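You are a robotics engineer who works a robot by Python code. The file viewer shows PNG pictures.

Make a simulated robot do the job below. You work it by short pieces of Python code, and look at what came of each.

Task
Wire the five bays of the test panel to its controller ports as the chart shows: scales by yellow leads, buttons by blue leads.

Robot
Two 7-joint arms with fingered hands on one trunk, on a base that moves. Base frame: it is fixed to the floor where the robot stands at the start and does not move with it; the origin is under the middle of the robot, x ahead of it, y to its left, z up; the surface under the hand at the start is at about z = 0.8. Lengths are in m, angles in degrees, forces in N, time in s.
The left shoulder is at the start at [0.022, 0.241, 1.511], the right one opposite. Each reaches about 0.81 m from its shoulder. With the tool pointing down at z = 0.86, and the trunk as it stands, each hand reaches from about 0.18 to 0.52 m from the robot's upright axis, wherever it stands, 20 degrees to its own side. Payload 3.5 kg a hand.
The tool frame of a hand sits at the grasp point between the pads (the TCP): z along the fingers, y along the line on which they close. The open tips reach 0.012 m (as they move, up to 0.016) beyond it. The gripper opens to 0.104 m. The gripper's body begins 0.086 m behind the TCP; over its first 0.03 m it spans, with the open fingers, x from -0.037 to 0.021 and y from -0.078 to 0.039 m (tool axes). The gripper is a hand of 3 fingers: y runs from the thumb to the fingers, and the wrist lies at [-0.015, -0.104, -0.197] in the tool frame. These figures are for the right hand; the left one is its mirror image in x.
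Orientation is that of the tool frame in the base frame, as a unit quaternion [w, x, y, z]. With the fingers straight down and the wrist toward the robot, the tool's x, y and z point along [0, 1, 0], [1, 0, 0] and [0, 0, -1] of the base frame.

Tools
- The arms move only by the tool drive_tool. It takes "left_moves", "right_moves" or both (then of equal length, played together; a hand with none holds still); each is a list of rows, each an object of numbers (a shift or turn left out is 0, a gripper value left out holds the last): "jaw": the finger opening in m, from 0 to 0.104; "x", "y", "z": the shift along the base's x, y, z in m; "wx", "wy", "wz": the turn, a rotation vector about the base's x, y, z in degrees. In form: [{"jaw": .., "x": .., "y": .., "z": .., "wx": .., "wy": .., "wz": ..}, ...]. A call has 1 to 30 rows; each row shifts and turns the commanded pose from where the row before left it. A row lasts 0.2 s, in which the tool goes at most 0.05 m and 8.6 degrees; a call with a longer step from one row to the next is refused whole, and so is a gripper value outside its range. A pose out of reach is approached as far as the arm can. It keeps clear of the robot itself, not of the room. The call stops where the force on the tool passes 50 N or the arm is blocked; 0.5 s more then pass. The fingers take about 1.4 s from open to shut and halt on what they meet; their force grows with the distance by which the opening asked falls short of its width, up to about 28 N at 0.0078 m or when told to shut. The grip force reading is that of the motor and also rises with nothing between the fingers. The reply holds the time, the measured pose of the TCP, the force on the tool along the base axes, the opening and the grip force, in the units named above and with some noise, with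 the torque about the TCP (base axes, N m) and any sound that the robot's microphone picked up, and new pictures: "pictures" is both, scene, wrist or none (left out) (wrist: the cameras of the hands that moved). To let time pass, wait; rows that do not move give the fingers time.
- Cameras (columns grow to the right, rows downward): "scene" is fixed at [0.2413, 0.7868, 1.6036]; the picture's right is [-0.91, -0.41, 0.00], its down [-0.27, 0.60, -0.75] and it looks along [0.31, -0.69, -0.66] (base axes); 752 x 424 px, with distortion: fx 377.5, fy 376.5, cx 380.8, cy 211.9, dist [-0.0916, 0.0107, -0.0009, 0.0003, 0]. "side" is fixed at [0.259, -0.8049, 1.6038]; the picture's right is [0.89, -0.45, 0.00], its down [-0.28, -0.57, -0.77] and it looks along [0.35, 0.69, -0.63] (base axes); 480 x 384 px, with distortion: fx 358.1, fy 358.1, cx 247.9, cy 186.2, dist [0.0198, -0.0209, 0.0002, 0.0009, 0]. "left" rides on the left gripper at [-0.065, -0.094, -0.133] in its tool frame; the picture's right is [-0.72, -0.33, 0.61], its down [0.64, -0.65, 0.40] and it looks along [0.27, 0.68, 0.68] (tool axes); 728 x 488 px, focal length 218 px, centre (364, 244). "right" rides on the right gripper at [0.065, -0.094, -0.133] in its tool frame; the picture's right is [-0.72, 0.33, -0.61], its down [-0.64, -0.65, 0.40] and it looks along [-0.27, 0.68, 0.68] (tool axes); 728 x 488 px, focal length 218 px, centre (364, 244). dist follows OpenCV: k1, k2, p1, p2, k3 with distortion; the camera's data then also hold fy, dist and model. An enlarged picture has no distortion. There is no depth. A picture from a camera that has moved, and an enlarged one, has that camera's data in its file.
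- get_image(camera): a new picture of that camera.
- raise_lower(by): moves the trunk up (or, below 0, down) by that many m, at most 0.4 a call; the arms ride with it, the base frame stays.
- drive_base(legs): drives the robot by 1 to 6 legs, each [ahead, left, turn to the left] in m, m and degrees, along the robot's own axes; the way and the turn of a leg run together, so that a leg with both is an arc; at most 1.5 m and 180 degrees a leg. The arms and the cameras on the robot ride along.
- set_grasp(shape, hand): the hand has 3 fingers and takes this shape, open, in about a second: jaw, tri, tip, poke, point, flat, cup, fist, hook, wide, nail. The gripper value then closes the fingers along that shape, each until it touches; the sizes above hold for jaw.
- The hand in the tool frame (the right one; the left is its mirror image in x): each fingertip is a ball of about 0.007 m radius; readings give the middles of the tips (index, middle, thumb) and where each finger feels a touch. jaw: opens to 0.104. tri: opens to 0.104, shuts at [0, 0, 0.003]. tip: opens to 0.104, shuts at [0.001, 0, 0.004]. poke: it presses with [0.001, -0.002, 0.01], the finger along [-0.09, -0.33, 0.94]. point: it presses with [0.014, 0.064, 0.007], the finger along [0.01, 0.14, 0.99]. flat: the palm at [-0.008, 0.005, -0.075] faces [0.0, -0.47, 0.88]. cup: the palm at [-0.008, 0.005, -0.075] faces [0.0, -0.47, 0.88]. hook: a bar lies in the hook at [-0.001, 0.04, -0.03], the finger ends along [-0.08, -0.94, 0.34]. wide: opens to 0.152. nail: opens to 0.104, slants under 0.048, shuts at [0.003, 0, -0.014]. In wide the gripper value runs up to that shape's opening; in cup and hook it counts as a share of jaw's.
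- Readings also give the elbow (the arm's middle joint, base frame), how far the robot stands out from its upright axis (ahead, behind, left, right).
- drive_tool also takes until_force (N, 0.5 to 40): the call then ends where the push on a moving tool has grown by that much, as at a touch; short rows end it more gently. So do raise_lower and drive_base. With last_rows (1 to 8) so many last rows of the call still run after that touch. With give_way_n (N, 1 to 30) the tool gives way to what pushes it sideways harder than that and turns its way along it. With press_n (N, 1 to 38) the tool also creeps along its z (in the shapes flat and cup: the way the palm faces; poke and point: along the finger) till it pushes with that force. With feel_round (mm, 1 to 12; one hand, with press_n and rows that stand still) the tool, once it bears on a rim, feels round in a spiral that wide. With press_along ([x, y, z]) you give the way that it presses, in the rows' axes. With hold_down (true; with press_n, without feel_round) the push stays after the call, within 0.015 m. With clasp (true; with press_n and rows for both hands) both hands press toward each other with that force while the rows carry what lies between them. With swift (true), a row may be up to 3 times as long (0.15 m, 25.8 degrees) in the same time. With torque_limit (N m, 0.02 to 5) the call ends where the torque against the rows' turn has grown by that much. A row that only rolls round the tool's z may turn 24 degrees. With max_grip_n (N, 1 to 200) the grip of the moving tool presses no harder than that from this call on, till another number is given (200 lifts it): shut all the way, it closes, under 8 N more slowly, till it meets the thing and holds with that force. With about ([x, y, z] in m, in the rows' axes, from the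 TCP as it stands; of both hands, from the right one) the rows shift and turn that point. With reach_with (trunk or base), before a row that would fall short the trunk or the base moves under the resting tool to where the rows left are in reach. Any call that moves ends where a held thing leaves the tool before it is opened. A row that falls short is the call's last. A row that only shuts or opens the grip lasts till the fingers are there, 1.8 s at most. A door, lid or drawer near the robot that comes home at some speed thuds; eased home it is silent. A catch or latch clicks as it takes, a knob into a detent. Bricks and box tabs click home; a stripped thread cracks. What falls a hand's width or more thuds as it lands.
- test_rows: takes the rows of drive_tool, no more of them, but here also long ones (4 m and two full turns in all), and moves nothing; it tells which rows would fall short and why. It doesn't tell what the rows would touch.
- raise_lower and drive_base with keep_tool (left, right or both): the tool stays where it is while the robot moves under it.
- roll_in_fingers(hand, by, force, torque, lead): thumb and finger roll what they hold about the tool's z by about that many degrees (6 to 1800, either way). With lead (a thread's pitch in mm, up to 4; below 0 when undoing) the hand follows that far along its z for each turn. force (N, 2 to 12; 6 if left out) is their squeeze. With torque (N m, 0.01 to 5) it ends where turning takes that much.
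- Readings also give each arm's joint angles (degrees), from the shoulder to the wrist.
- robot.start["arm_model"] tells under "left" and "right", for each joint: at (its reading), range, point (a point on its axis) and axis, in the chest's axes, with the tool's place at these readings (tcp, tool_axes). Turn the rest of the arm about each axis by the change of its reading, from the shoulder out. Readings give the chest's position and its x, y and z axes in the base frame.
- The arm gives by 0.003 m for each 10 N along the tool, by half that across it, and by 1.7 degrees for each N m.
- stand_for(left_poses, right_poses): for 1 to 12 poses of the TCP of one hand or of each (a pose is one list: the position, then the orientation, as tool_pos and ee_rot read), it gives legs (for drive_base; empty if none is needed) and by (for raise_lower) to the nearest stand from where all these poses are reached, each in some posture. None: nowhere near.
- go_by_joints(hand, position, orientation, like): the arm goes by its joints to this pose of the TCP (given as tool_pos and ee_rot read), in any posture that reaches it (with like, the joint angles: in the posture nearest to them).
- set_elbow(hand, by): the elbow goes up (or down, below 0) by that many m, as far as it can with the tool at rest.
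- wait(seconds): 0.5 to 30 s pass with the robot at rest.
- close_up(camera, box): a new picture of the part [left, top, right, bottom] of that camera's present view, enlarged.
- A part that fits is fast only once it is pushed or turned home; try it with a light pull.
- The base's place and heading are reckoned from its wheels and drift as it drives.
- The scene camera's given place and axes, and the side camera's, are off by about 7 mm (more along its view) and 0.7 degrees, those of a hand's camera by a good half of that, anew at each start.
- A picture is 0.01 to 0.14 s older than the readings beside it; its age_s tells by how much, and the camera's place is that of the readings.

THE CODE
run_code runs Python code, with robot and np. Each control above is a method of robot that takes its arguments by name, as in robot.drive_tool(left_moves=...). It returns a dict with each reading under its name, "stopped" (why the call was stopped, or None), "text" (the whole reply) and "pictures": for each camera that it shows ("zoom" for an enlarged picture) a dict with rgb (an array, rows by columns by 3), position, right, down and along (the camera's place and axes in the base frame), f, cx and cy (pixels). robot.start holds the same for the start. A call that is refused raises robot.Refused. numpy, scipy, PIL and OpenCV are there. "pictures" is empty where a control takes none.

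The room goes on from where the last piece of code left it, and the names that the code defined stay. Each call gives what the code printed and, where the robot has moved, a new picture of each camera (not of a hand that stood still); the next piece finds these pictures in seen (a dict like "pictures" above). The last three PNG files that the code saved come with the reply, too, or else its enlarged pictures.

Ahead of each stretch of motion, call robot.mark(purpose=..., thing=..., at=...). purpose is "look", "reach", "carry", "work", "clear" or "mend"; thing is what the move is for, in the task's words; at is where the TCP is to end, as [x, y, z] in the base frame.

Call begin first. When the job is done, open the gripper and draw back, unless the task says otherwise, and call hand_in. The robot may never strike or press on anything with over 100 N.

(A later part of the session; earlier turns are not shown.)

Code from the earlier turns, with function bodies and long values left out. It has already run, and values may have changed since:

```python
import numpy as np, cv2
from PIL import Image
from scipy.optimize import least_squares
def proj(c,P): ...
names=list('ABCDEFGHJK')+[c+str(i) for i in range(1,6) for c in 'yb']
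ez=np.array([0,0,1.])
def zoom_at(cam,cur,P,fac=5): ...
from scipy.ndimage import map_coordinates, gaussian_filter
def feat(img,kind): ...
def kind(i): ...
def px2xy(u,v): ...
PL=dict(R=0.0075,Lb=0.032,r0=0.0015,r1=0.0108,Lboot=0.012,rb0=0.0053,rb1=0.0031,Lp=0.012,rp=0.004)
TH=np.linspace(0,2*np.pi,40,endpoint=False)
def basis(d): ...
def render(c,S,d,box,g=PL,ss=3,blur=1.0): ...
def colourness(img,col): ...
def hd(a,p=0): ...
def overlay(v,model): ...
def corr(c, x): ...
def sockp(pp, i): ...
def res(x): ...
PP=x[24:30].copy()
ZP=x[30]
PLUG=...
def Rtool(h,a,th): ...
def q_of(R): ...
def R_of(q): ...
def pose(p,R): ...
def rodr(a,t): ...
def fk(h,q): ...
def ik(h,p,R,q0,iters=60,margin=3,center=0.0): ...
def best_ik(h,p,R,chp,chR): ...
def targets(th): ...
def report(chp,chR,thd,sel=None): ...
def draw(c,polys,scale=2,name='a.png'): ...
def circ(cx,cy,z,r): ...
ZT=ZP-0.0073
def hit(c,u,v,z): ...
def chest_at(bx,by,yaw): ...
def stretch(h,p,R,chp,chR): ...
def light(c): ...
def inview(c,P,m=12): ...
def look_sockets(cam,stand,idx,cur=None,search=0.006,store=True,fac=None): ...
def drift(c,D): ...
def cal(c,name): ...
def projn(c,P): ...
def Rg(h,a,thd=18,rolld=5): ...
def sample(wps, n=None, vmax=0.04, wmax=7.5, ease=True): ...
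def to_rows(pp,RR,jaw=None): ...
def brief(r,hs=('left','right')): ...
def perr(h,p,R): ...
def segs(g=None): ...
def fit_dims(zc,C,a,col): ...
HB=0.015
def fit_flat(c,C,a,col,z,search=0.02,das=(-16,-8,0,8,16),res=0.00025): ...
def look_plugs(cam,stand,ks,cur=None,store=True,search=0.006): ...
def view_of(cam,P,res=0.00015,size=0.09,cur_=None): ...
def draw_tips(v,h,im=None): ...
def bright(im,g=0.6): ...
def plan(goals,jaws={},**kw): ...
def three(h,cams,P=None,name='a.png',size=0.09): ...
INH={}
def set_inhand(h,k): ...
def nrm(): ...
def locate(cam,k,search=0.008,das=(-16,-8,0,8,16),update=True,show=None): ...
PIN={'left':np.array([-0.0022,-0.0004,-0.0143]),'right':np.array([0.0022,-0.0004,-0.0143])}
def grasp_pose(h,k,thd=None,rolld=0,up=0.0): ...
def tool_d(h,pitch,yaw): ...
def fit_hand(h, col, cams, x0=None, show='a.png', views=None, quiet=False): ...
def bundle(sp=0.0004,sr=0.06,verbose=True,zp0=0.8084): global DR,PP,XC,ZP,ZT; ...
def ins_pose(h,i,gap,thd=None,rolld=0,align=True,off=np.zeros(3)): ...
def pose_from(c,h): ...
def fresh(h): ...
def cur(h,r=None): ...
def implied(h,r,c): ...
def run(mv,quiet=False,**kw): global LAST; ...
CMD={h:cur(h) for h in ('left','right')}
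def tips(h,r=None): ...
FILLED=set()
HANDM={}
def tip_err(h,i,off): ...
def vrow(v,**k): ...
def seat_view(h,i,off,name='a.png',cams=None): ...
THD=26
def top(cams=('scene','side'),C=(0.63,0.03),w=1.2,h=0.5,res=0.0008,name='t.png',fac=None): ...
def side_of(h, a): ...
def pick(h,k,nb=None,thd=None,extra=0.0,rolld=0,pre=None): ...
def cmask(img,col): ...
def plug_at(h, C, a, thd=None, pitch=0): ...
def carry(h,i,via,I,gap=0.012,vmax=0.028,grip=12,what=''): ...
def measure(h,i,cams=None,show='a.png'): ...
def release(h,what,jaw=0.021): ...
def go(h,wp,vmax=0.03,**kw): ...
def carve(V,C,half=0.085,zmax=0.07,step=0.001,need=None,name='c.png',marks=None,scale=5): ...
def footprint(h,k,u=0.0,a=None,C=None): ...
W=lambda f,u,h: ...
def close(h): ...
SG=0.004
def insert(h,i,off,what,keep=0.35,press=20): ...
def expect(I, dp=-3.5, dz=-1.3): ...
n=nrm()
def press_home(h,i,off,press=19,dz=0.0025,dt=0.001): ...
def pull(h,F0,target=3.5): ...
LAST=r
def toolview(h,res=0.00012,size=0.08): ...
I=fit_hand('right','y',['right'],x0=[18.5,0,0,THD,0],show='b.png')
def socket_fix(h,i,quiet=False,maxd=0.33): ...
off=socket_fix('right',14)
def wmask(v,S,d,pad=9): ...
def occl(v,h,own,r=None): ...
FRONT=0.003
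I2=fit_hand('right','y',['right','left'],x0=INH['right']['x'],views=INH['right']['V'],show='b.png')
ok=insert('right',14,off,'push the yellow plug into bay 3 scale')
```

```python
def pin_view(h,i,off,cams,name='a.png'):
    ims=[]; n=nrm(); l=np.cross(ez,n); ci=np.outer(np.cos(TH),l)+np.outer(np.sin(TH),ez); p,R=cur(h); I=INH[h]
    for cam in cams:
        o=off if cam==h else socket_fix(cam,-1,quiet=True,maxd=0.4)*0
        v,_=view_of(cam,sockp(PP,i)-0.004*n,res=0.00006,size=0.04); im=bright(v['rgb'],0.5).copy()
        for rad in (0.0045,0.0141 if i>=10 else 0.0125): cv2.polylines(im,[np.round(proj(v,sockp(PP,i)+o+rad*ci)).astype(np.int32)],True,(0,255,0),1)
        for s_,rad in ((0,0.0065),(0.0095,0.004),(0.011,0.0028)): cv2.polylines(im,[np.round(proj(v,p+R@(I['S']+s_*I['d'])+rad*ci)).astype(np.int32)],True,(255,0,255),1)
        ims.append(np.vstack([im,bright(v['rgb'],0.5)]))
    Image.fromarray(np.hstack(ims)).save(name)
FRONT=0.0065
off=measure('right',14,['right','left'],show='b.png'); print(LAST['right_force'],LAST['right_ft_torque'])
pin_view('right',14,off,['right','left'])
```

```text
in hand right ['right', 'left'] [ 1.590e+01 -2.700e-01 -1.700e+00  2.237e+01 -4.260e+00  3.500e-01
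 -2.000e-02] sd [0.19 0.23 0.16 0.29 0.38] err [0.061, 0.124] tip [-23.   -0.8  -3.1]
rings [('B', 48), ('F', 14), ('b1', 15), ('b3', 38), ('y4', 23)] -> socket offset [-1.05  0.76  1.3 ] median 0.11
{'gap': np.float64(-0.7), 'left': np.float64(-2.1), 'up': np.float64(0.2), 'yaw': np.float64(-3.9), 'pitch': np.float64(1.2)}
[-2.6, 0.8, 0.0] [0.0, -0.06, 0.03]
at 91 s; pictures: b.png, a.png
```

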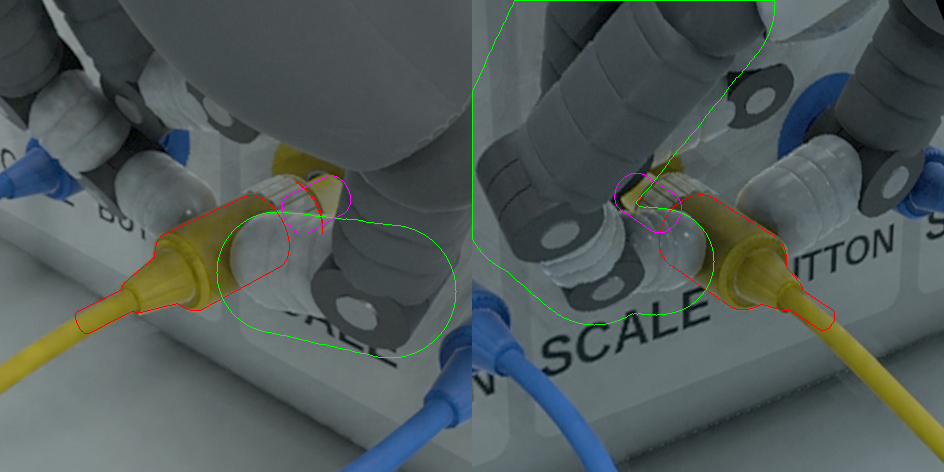

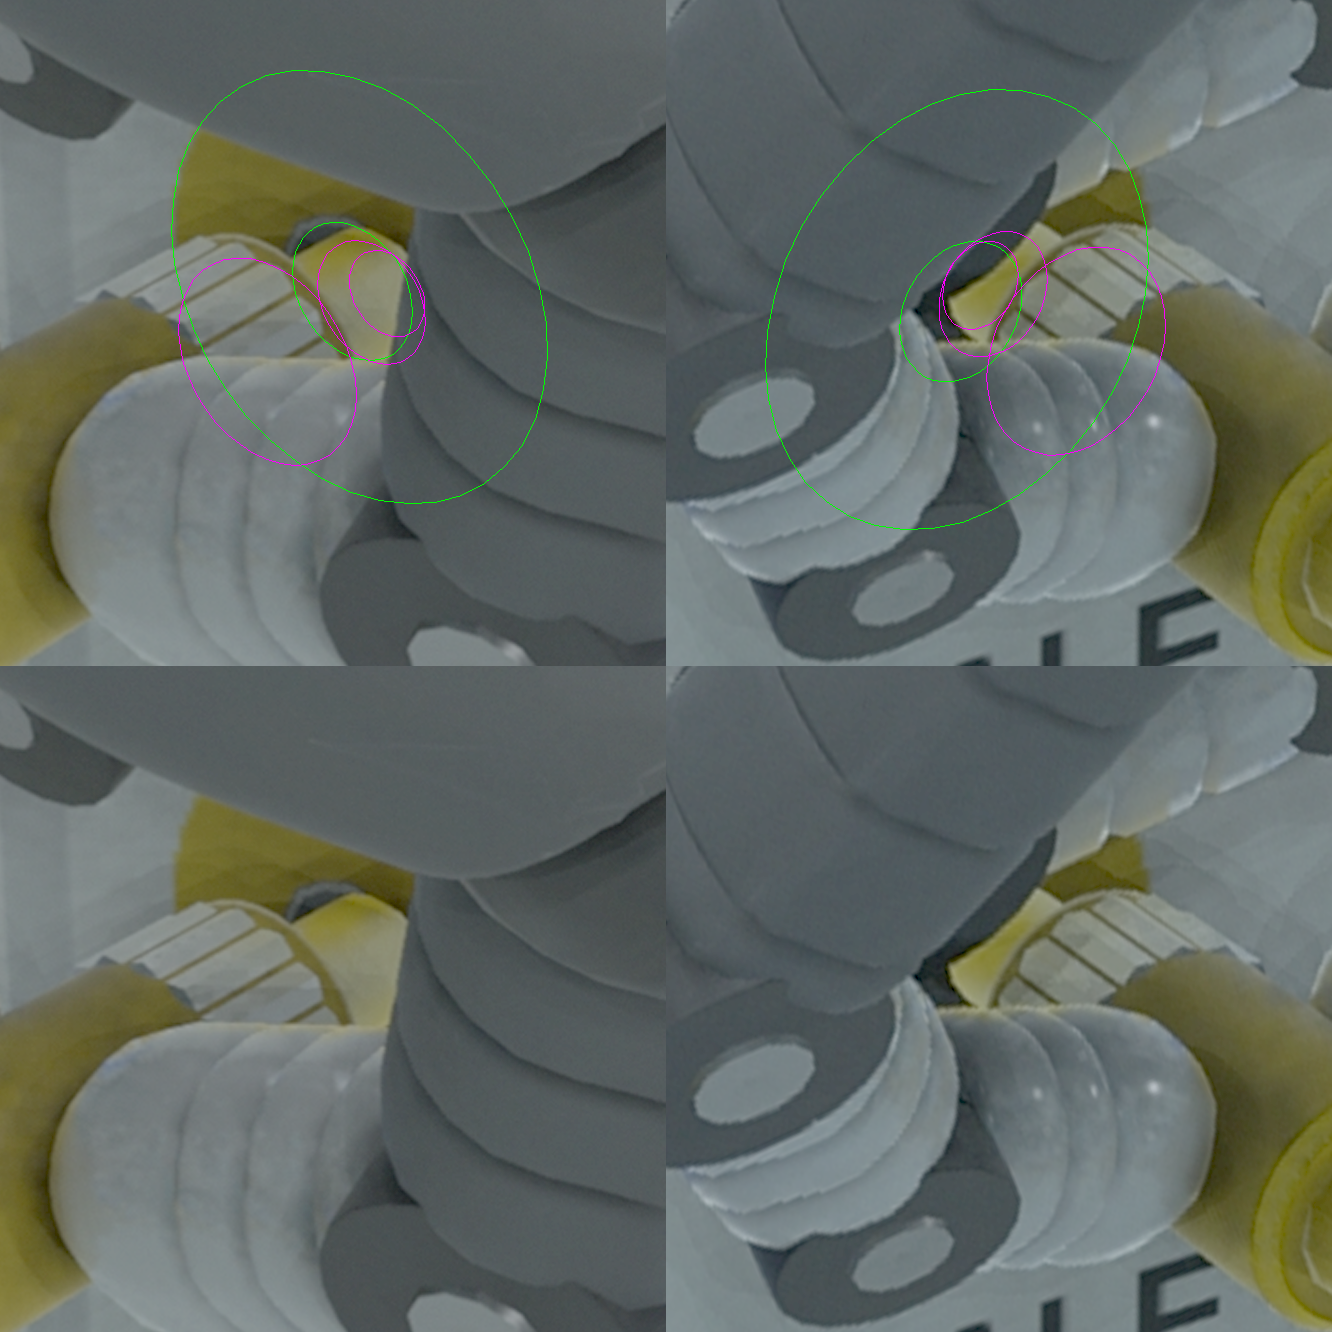

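```python
def retry(h,i,off,what):
    n=nrm(); l=np.cross(ez,n); e=tip_err(h,i,off); c=(-e['left']*l-e['up']*ez)*0.001
    robot.mark(purpose='mend',thing=what,at=(cur(h)[0]+c+0.011*n).tolist())
    r0=run({h+'_moves':[vrow(-0.002*n),vrow(c)]},quiet=True)
    r=run({h+'_moves':[vrow(0.002*n)]*7},until_force=6,max_grip_n=16); e=tip_err(h,i,off); print(e)
    if e['gap']>-4.5: print('NOT IN THE HOLE'); return False
    robot.mark(purpose='work',thing=what,at=(cur(h)[0]+0.005*n).tolist())
    return press_home(h,i,off)
ok=retry('right',14,off,'push the yellow plug into bay 3 scale'); print(ok)
seat_view('right',14,socket_fix('right',14),cams=['right','left'])
```

```text
right at [0.8129 0.0432 0.8479] miss [-9.8  0.1 -2.6] [-0.06  0.02 -0.05] F [-1.5, -0.3, 0.6] w 0.0106 gf 16.6 touch [[0.0007, 0.0079, -0.0103], None, [0.0016, -0.0051, -0.0088]] elbow z 1.0684 q [65, -1, -57, 44, 67, -49, -69]
  > stopped in row 5 (right hand): the force on the tool changed by as much as was asked; the commanded pose now lies on the row's line, as far along as the tool got
{'gap': np.float64(-5.2), 'left': np.float64(-1.6), 'up': np.float64(-2.1), 'yaw': np.float64(-4.0), 'pitch': np.float64(1.3)}
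right at [0.8212 0.0437 0.8508] miss [8.3 1.4 0.4] [-0.22  0.36  0.18] F [-11.23, -3.03, -0.5] w 0.0106 gf 24.3 touch [[0.0023, 0.0088, -0.0092], None, [0.0015, -0.007, -0.0086]] elbow z 1.0793 q [67, -4, -55, 37, 69, -49, -74]
  > heard: snap
[-15.5, -5.7, 1.0] [-0.01, -0.14, 0.01] {'gap': np.float64(-13.7), 'left': np.float64(-1.7), 'up': np.float64(0.7), 'yaw': np.float64(-3.8), 'pitch': np.float64(0.9)}
right at [0.8194 0.0439 0.85  ] miss [ 7.3  2.  -1. ] [ 0.04 -0.03 -0.05] F [0.82, -0.38, -3.19] w 0.0088 gf 23.7 touch [[-0.0005, 0.0073, -0.0089], None, [0.0002, -0.0058, -0.0093]] elbow z 1.0814 q [69, -1, -63, 41, 74, -47, -69]
pull 0.8
False
rings [('A', 45), ('B', 48), ('C', 27), ('b1', 35), ('b3', 31), ('y4', 24)] -> socket offset [ 0.35  1.32 -0.24] median 0.12
at 96 s; pictures: scene, right, side, a.png
```

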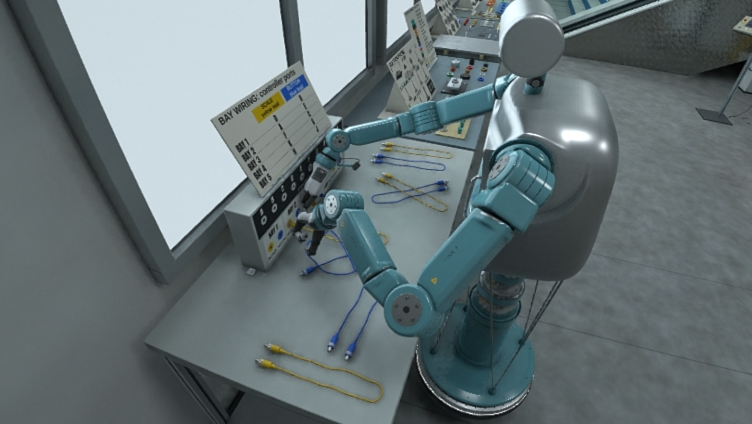

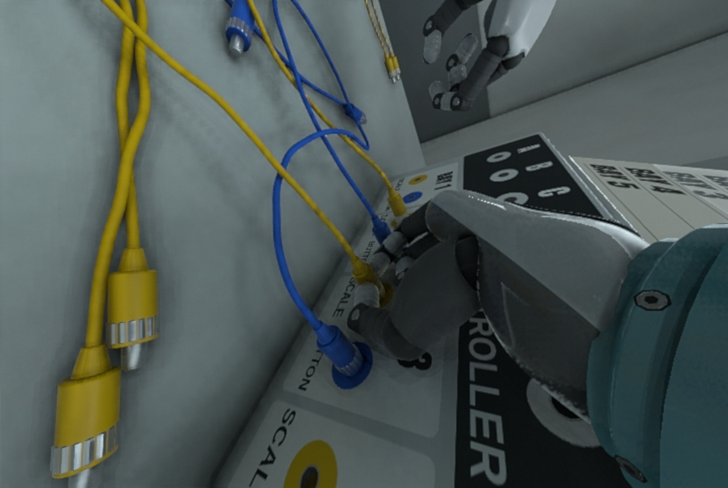

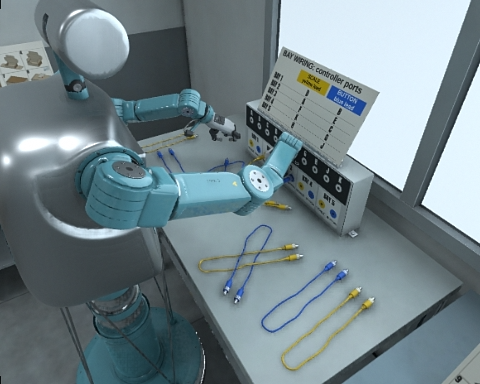

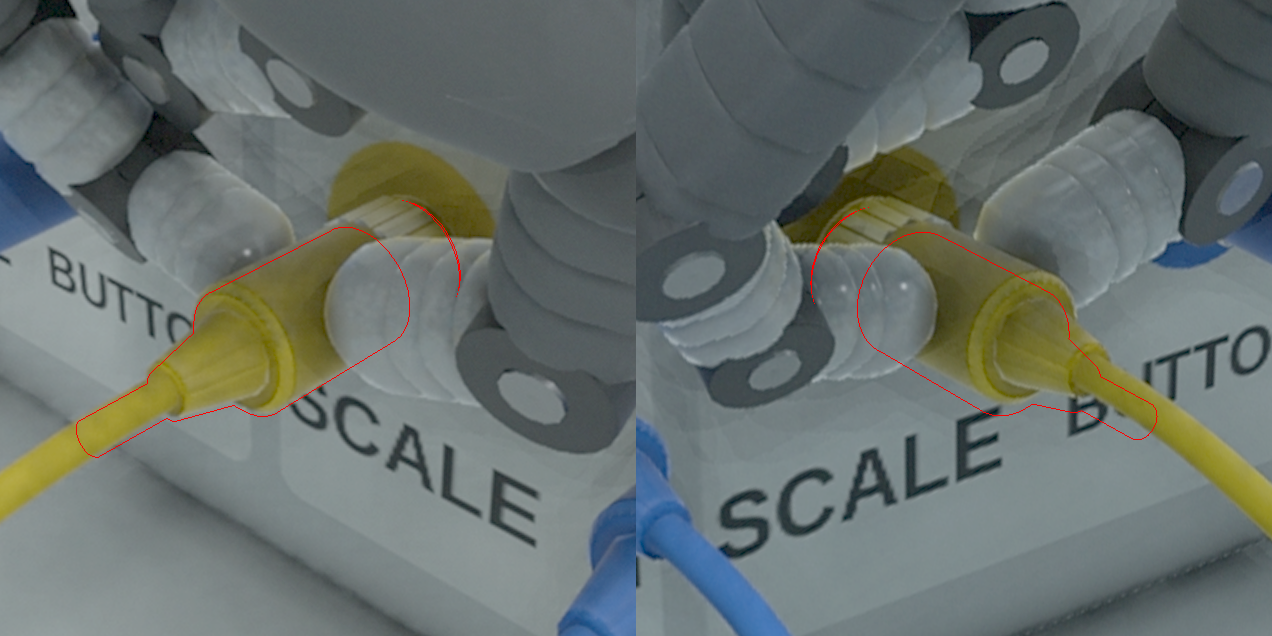

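```python
def pull(h,F0,target=3.5):
    n=nrm()
    for it in range(2):
        dist=(target-F0)/1900; m=max(2,int(np.ceil(dist/0.003)))
        Fz=np.array(LAST[h+'_force']); lat=Fz-(Fz@n)*n; lat=np.clip(lat/4000,-0.001,0.001)
        r=run({h+'_moves':[vrow(-dist/m*n+lat/m)]*m+[{}]*2},quiet=True); F0=np.array(r[h+'_mean force'])@n; print('pull',round(F0,1),'w',r[h+'_grip_width'])
        if F0>1.8: break
    return F0
robot.mark(purpose='work',thing='light pull on the yellow plug in bay 3 scale',at=(cur('right')[0]-0.001*n).tolist())
F=pull('right',0.8); assert F>1.5; FILLED.add(14)
wp=release('right','yellow plug in bay 3 scale')
gr=grasp_pose('right','9b',up=0.04)
robot.mark(purpose='reach',thing='blue lead for bay 5 button',at=grasp_pose('right','9b')[0].tolist())
r=go('right',wp+[plug_at('right',[0.75,-0.1,0.905],np.radians(6)),plug_at('right',[0.755,-0.28,0.89],np.radians(10)),gr],vmax=0.04)
f,im=locate('left','2b')
V=[view_of(c,np.array([0.67,0.2,0.815]),res=0.0003,size=0.28)[0] for c in ['left','scene','side']]
Image.fromarray(np.hstack([cv2.resize(bright(v['rgb']),(640,640)) for v in V])).save('a.png')
carve(V,(0.67,0.2),half=0.1,marks=footprint('left','2b'),scale=4)
top(C=(0.63,0.1),w=0.8,res=0.0006)
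```

```text
pull 4.8 w 0.0085
right at [ 0.7691 -0.3791  0.8367] miss [-0.5 -2.3  1.1] [ 0.36 -0.29 -0.26] F [0.5, -0.2, -0.1] w 0.0216 gf 0.0 touch None elbow z 1.0801 q [50, 53, -48, 64, 110, -65, -118]
2b left C [0.702  0.2451 0.8084] moved [ 0.6 -0.8] a 60.3 err 0.13
at 102 s; pictures: scene, right, side, a.png, c.png, t.png
```

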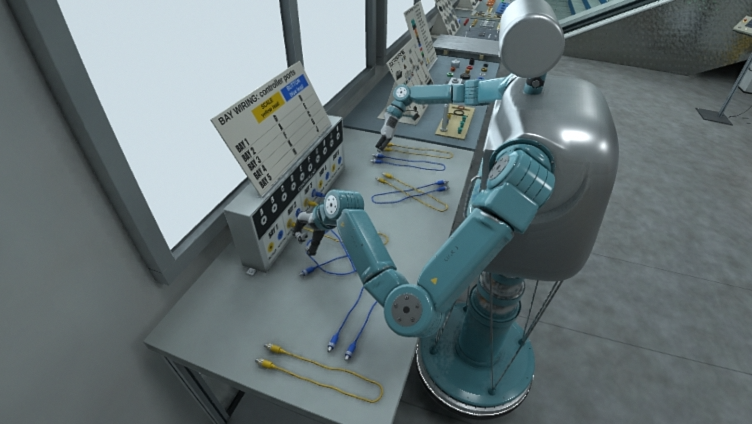

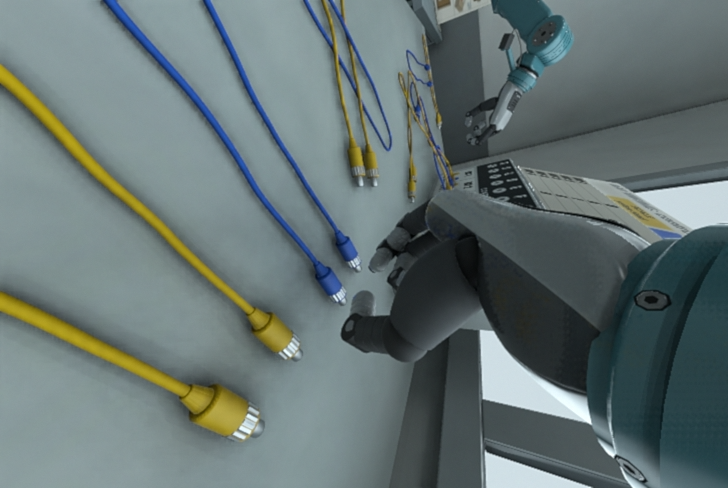

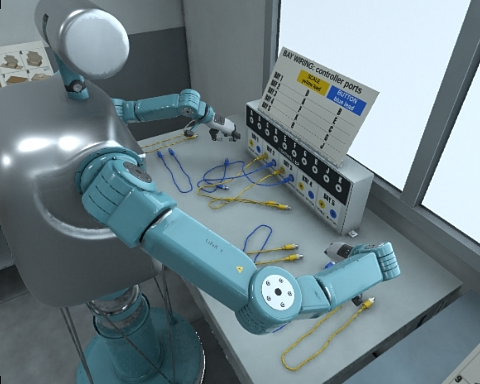

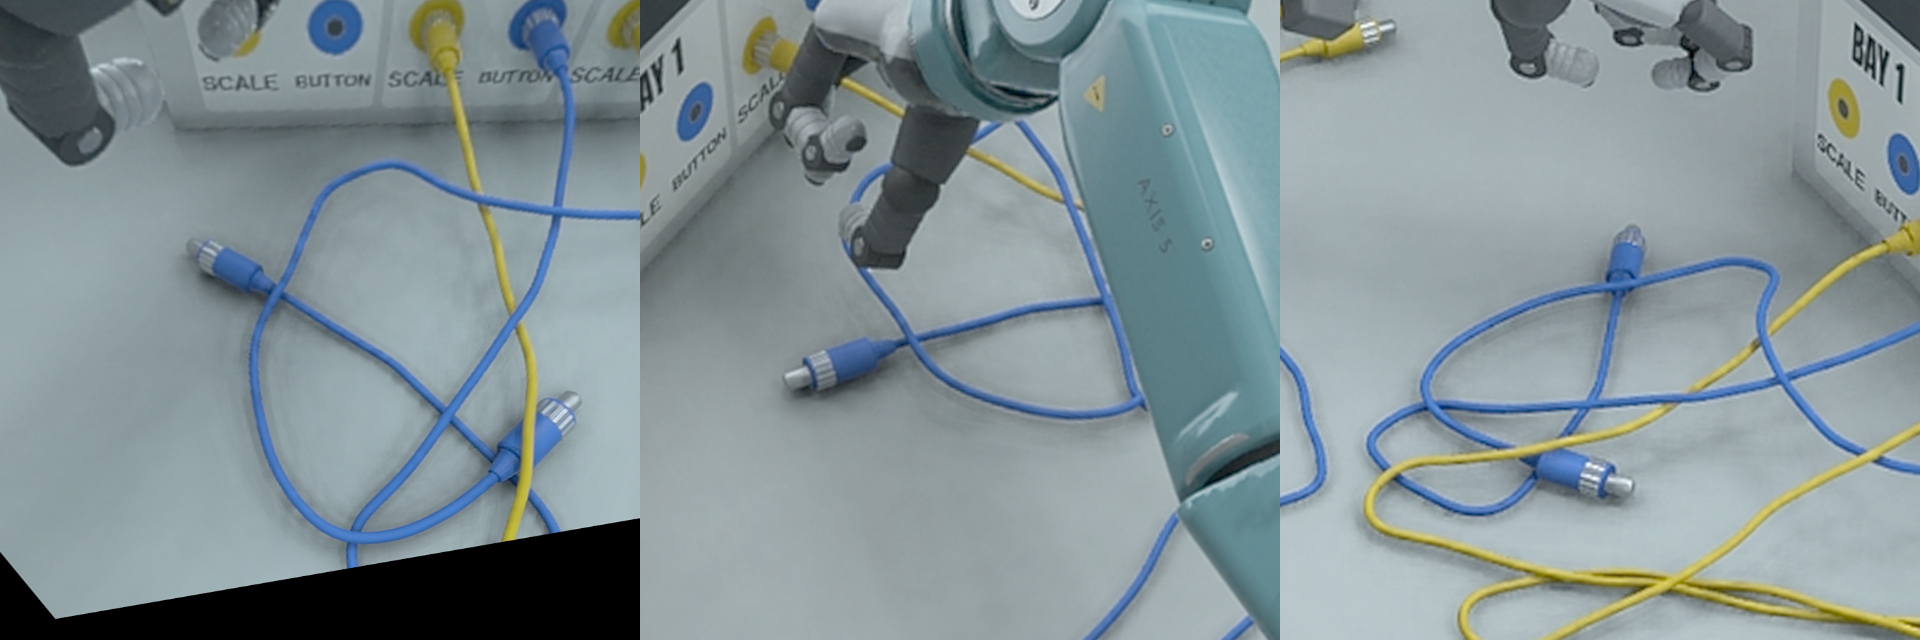

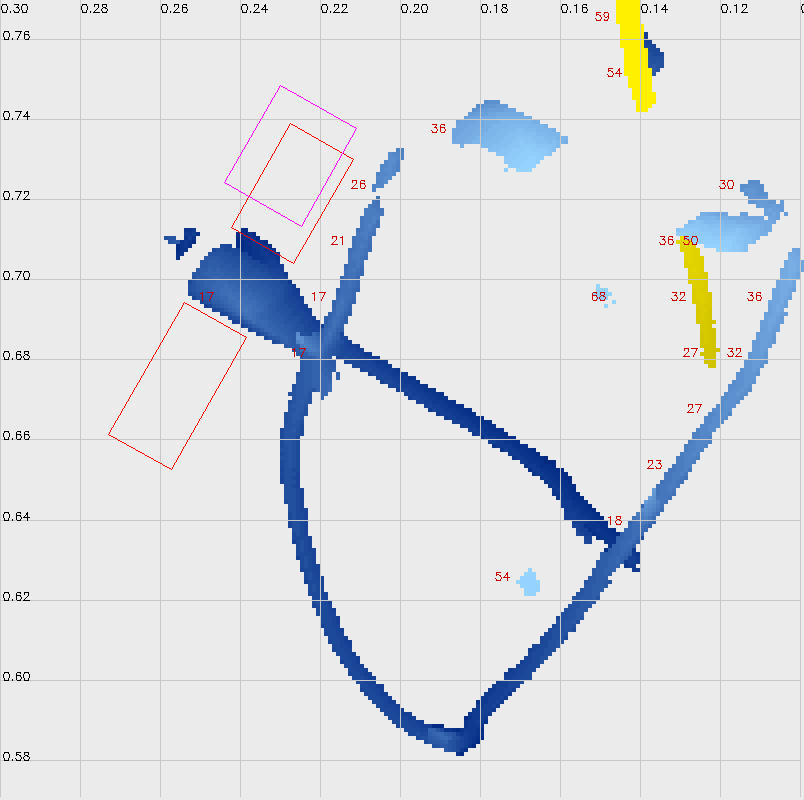

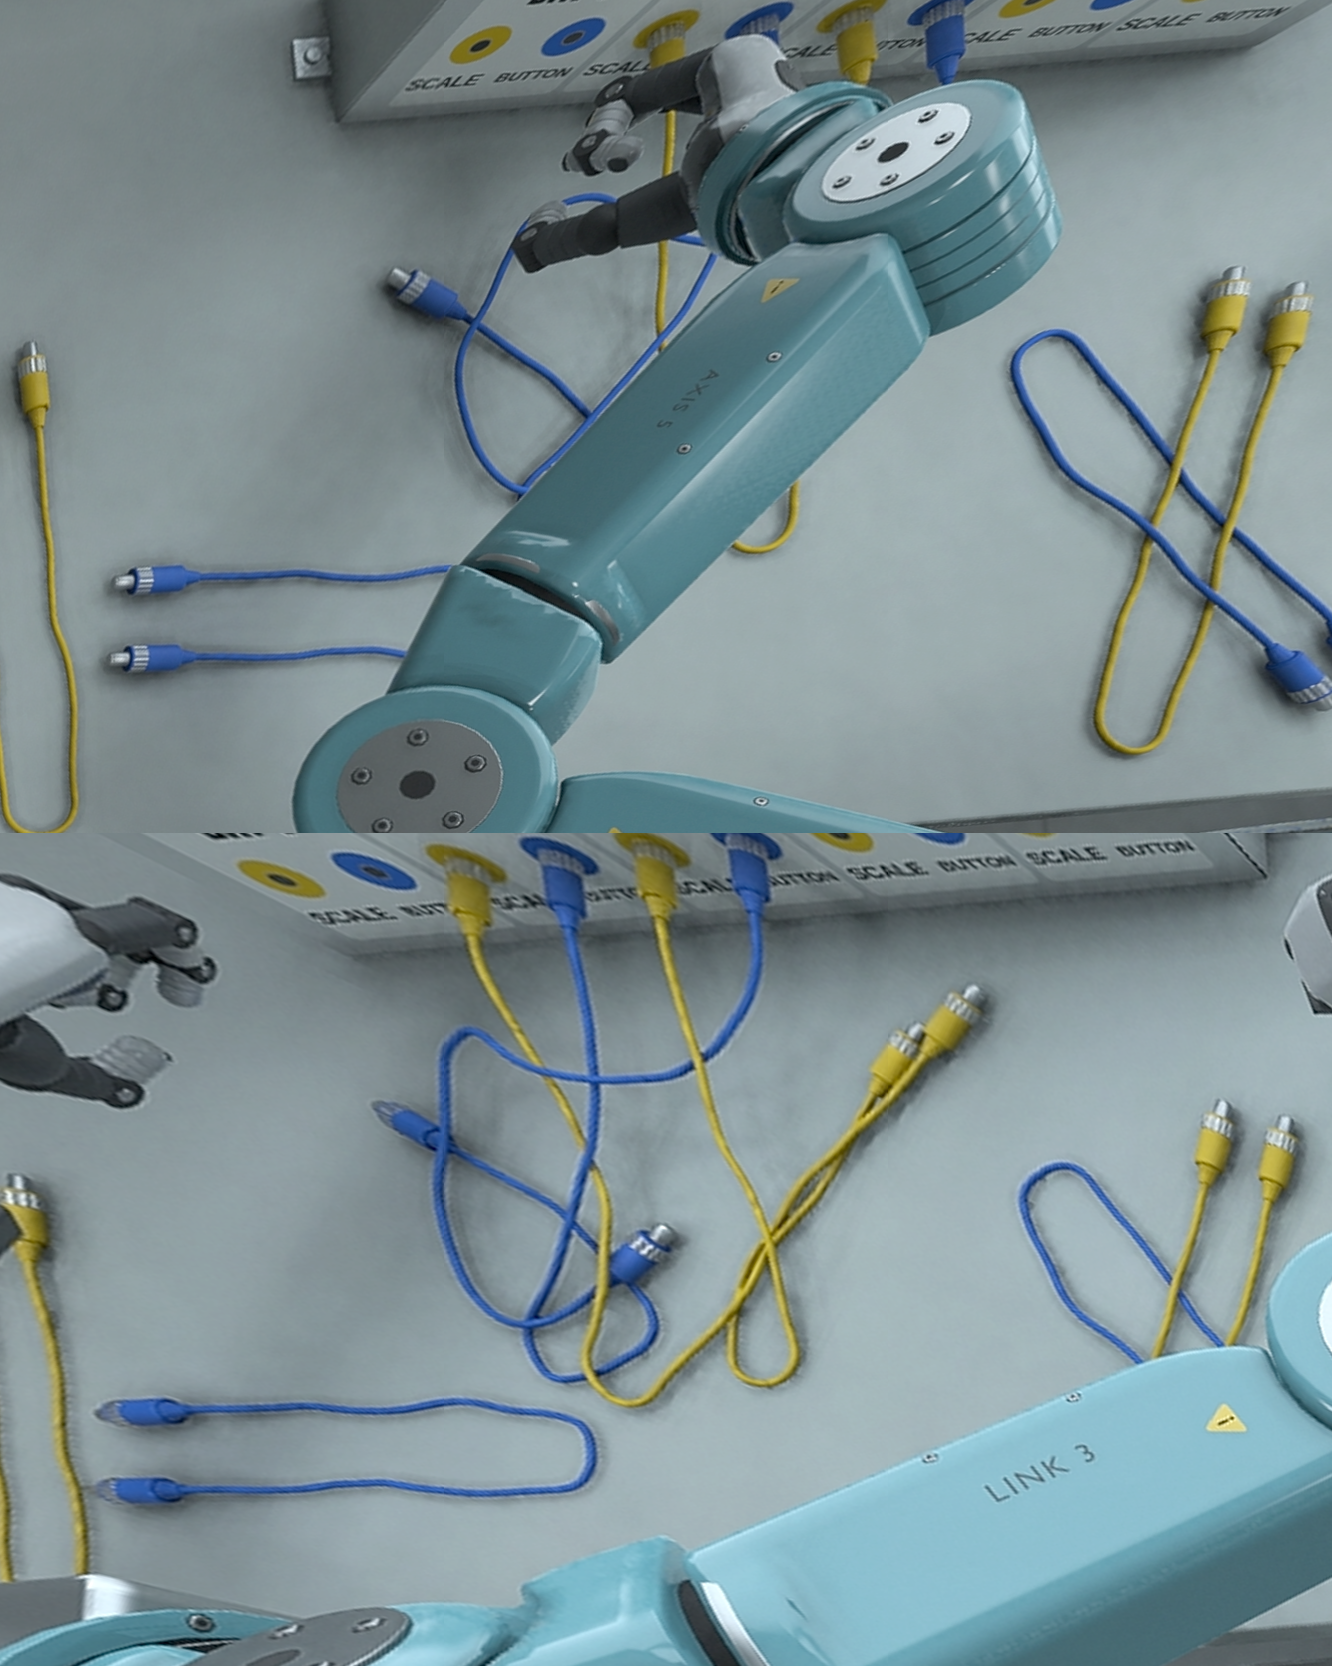

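```python
PLUG['3b']['C'][:2]=[0.618,0.112]; PLUG['3b']['a']=np.radians(-48)
f,im=locate('left','3b',search=0.012,update=False); f,im2=locate('side','3b',search=0.012)
PLUG['5b']['C'][:2]=[0.728,-0.04]; PLUG['5b']['a']=np.radians(-30); PLUG['6a']['C'][:2]=[0.755,-0.075]; PLUG['6a']['a']=np.radians(-35)
f,im3=locate('side','5b',search=0.008); f,im4=locate('side','6a',search=0.008)
Image.fromarray(np.hstack([im,im2,im3,im4])).save('b.png')
V=[view_of(c,np.array([0.62,0.11,0.815]),res=0.0003,size=0.22)[0] for c in ['left','right','side']]
Image.fromarray(np.hstack([cv2.resize(bright(v['rgb']),(640,640)) for v in V])).save('a.png')
carve(V,(0.62,0.11),half=0.08,marks=footprint('left','3b'),scale=5)
```

```text
3b left C [0.6252 0.1119 0.8084] moved [ 7.2 -0.1] a -49.1 err 0.44
3b side C [0.6245 0.1132 0.8084] moved [6.5 1.2] a -47.7 err 0.28
5b side C [ 0.7404 -0.0426  0.8084] moved [12.4 -2.6] a -25.5 err 0.35
6a side C [ 0.7649 -0.0749  0.8084] moved [9.9 0.1] a -38.1 err 0.11
at 102 s; pictures: b.png, a.png, c.png
```

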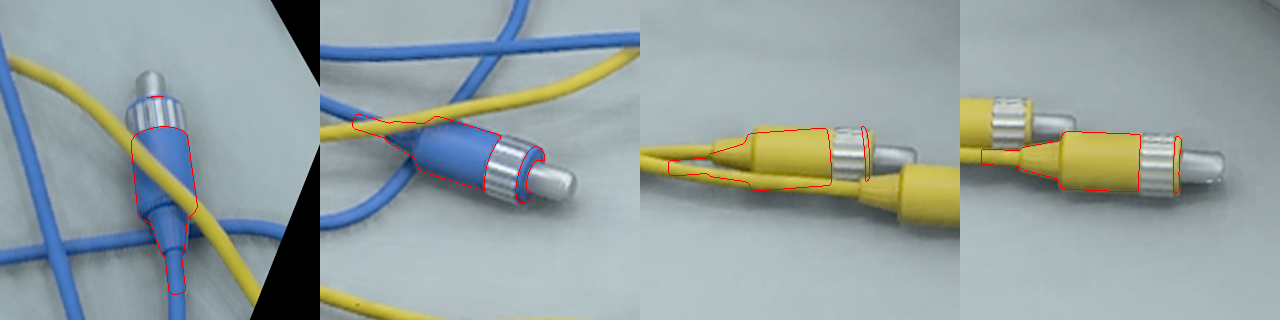

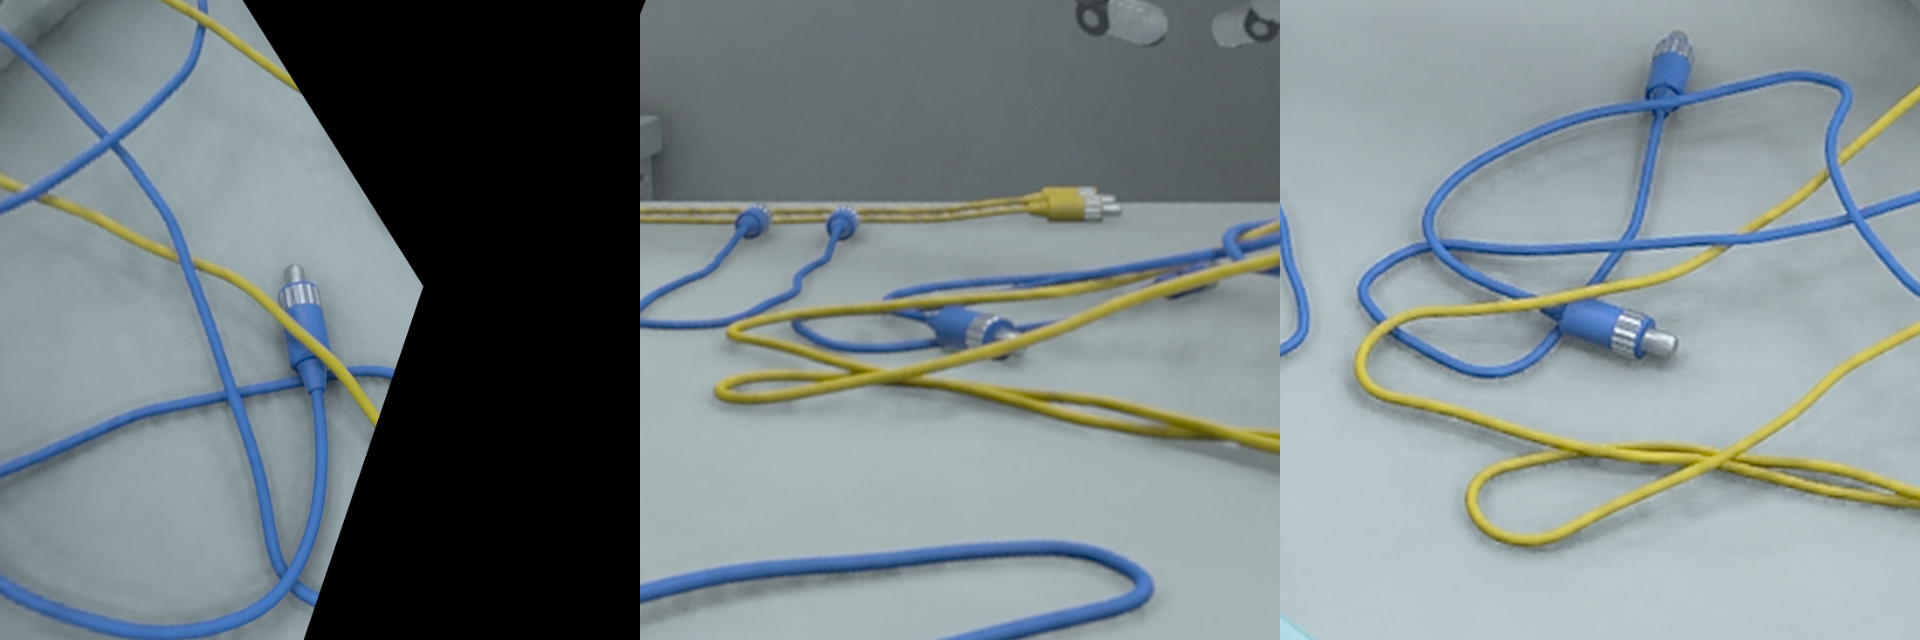

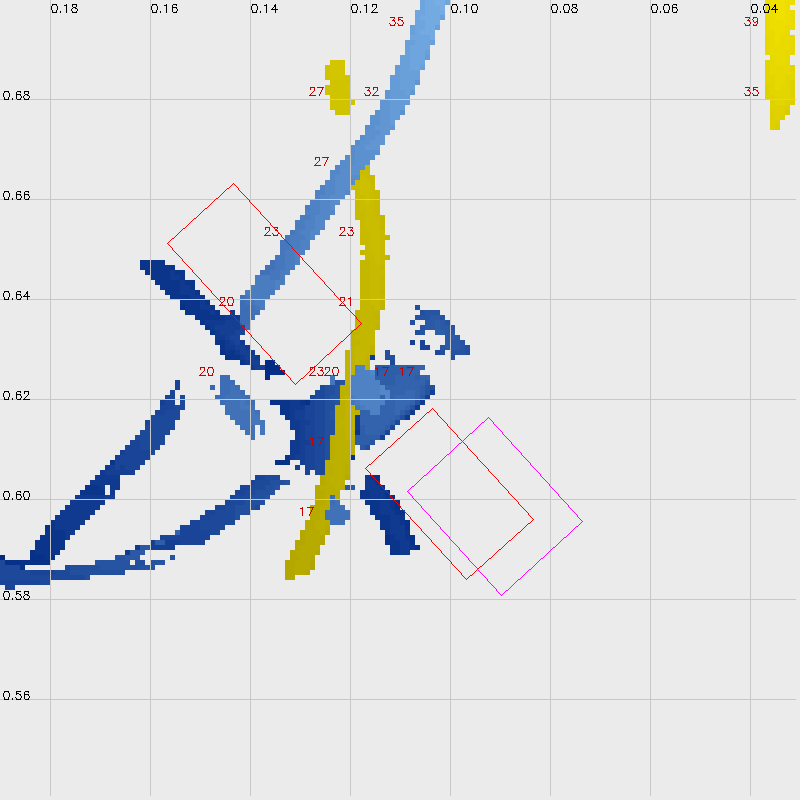

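```python
PLUG['3b']['C'][:2]=[0.6247,0.1126]; PLUG['3b']['a']=np.radians(-48)
def frame(h,k):
    a=PLUG[k]['a']; c=PLUG[k]['C']-SG*hd(a); f=hd(a); t=side_of(h,a)
    return lambda ff,u,hh,da=0,thd=None:plug_at(h,c+(ff*f+u*t+hh*ez)*0.001,a+np.radians(da),thd)
W=frame('left','3b')
wp=[plug_at('left',[0.68,0.17,0.90],np.radians(5)),W(31,-6,55),W(30,-6,25),W(29,-6,4),W(26,-14,3),W(20,-24,3,-6),W(13,-36,3,-12),W(9,-33,3.5,-14)]
robot.mark(purpose='reach',thing='free plug of the bay 3 blue lead, swept out from under another cord',at=W(0,-30,0,-14)[0].tolist())
rows=to_rows(*sample([CMD['left']]+wp[:3],vmax=0.035))+to_rows(*sample(wp[2:],vmax=0.011)); print(len(rows))
t=robot.test_rows(left_moves=rows)['text']; print(t)
if 'every row' in t:
    r=run({'left_moves':rows})
    vs=three('left',['left','right','side'],P=np.array([0.61,0.09,0.815]),size=0.14)
```

```text
24
every row is in reach
left fingertips at the last pose, as now bent (base frame): [[0.587, 0.077, 0.81], [0.605, 0.092, 0.847], [0.62, 0.095, 0.812]]
left at [0.6047 0.0763 0.7974] miss [-2.3 -3.  -2.6] [-0.16 -0.06 -0.35] F [0.3, 0.0, -0.3] w 0.0213 gf 0.1 touch None elbow z 1.0204 q [50, 29, -58, 79, 95, -85, -130]
at 107 s; pictures: scene, left, side, a.png
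```

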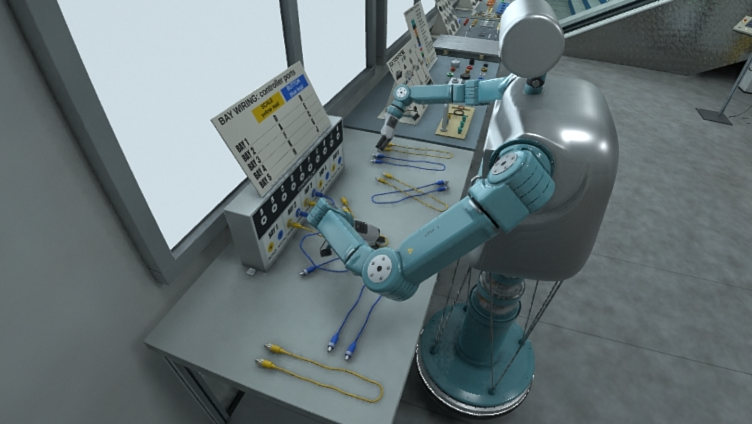

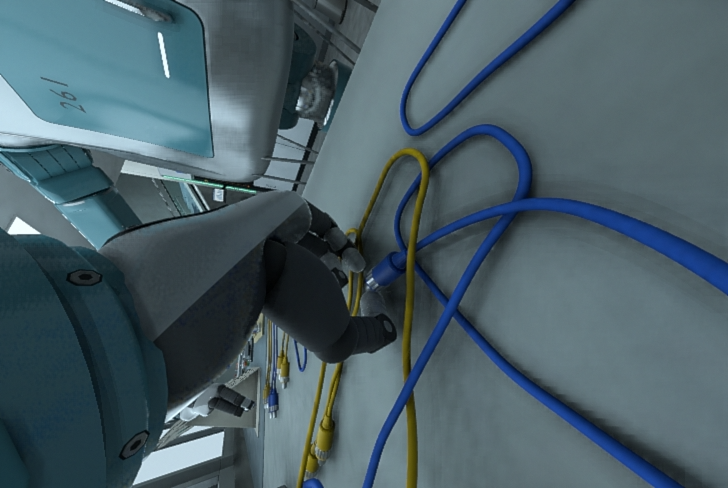

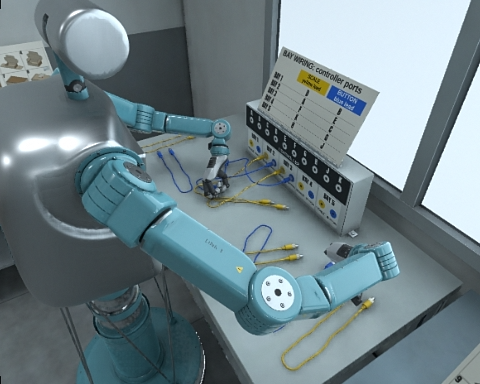

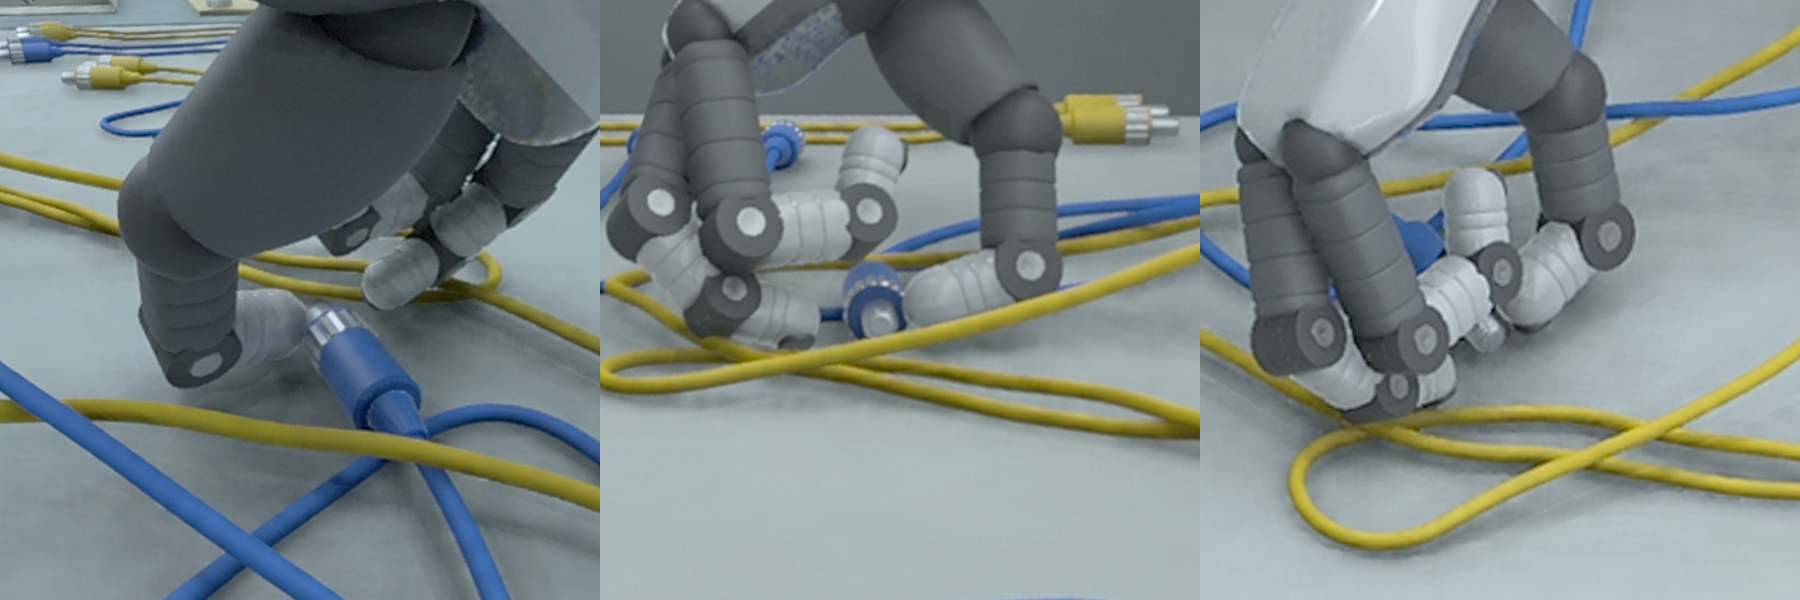

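```python
def fit_tilt(cam,k,show=None,update=True):
    P=PLUG[k]; v,zc=view_of(cam,P['C'],res=0.0002,size=0.09); n=v['rgb'].shape[0]; M=cv2.GaussianBlur(cmask(v['rgb'],P['col']),(0,0),1.6)
    other=cv2.dilate((cmask(v['rgb'],'y' if P['col']=='b' else 'b')>0.5).astype(np.uint8),np.ones((7,7)))>0
    def geo(x):
        pt=np.radians(x[3]); d=hd(P['a']+np.radians(x[2]),pt); C=np.array([P['C'][0]+x[0]*1e-3,P['C'][1]+x[1]*1e-3,ZT+0.0073*np.cos(pt)+0.014*abs(np.sin(pt))]); return C,d
    def mdl(x): C,d=geo(x); return render(v,C+HB*d,d,(0,0,n,n),ss=2,blur=2.0)
    best=None
    for p0_ in (-10,-2):
        x=np.array([0,0,0,p0_],float); st=np.array([.2,.2,.6,.6])
        for it in range(14):
            C,d=geo(x); Wm=wmask(v,C+HB*d,d)&~other; r=(mdl(x)-M)[Wm]
            J=np.stack([(mdl(x+e*st)-mdl(x-e*st))[Wm]/(2*st[i]) for i,e in enumerate(np.eye(4))],1); w=1/np.sqrt(1+(r/0.3)**2)
            dx=-np.linalg.lstsq(J*w[:,None],r*w,rcond=None)[0]; x+=dx
            if abs(dx).max()<0.03: break
        e=float(np.sqrt(np.mean(r**2)))
        if best is None or e<best[0]: best=(e,x.copy())
    e,x=best; C,d=geo(x); print(k,cam,'C',np.round(C,4),'a',round(np.degrees(P['a'])+x[2],1),'pitch',round(x[3],1),'err',round(e,2))
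    im=overlay(dict(rgb=bright(v['rgb'])),mdl(x))
    if update: P['C']=np.r_[C[:2],ZP]; P['a']+=np.radians(x[2]); P['pitch']=x[3]; P['z']=C[2]
    if show: Image.fromarray(im).save(show)
    return im
PLUG['3b']['C'][:2]=[0.606,0.10]; PLUG['3b']['a']=np.radians(-68)
FRONT=-0.001
f,im=locate('left','3b',search=0.012); im2=fit_tilt('left','3b')
Image.fromarray(np.hstack([cv2.resize(im,(450,450)),im2])).save('b.png')
```

```text
3b left C [0.6004 0.1097 0.8084] moved [-5.6  9.7] a -75.8 err 0.26
3b left C [0.6003 0.1102 0.8085] a -78.2 pitch 0.3 err 0.17
Traceback (most recent call last):
  File "code72", line 26, in <module>
    Image.fromarray(np.hstack([cv2.resize(im,(450,450)),im2])).save('b.png')
                    ~~~~~~~~~^^^^^^^^^^^^^^^^^^^^^^^^^^^^^^^^
ValueError: all the input array dimensions except for the concatenation axis must match exactly, but along dimension 0, the array at index 0 has size 450 and the array at index 1 has size 449
at 107 s; pictures: 880_zoom.png, 882_zoom.png
```

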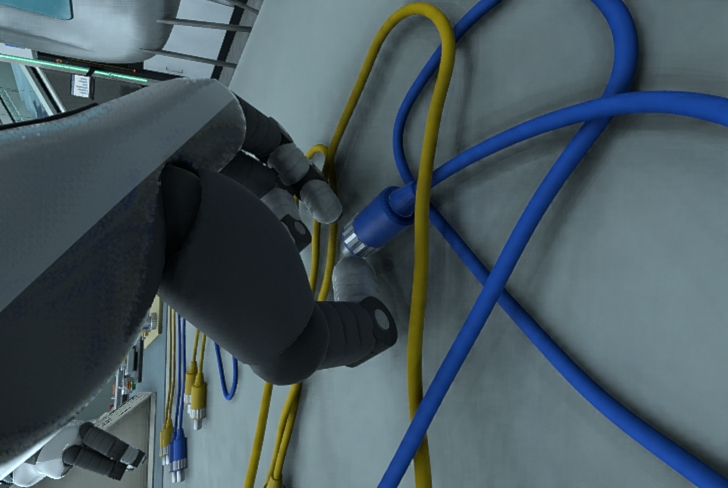

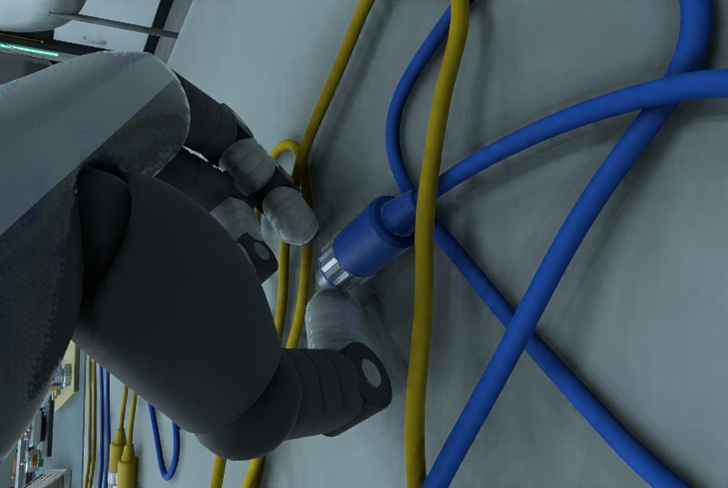

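```python
FRONT=0.003
W=frame('left','3b'); p,R=cur('left'); c=p+R@PIN['left']; a=PLUG['3b']['a']; d=c-(PLUG['3b']['C']-SG*hd(a)); print('now at f,t,h',d@hd(a)*1000,d@side_of('left',a)*1000,d[2]*1000)
robot.mark(purpose='reach',thing='free plug of the bay 3 blue lead',at=W(0,0,0)[0].tolist())
r=go('left',[W(16,0.5,3,5),W(0,0,2,0)],vmax=0.01)
ok=close('left'); print(ok)
I=fit_hand('left','b',['left'],x0=[18.5,0,0,THD,0],show='b.png'); I['h']='left'
vs=three('left',['left','right','side'],P=np.array([0.60,0.11,0.815]),size=0.14)
```

```text
now at f,t,h 30.01810326593635 -4.535124026208757 0.8914987464209156
left at [0.6024 0.1061 0.8009] miss [1.6 0.1 2.4] [ 0.25 -0.22  0.36] F [0.4, -0.2, -0.2] w 0.0213 gf 0.2 touch None elbow z 1.0353 q [55, 28, -62, 71, 96, -96, -145]
left at [0.6033 0.1062 0.7965] miss [ 0.9  0.1 -4.5] [-0.11 -0.01  0.03] F [0.32, -0.12, 1.13] w 0.0101 gf 5.9 touch [[-0.0016, 0.006, -0.0113], None, [-0.0019, -0.0086, -0.0124]] elbow z 1.0363 q [55, 28, -62, 71, 96, -95, -145]
tips over table [5.  8.6]
True
in hand left ['left'] [18.7  -0.45  0.32 23.66 -2.58] sd [0.28 0.25 0.19 0.86 1.01] err [0.206] tip [25.1 -3.  -2.7]
at 111 s; pictures: scene, left, side, b.png, a.png
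```

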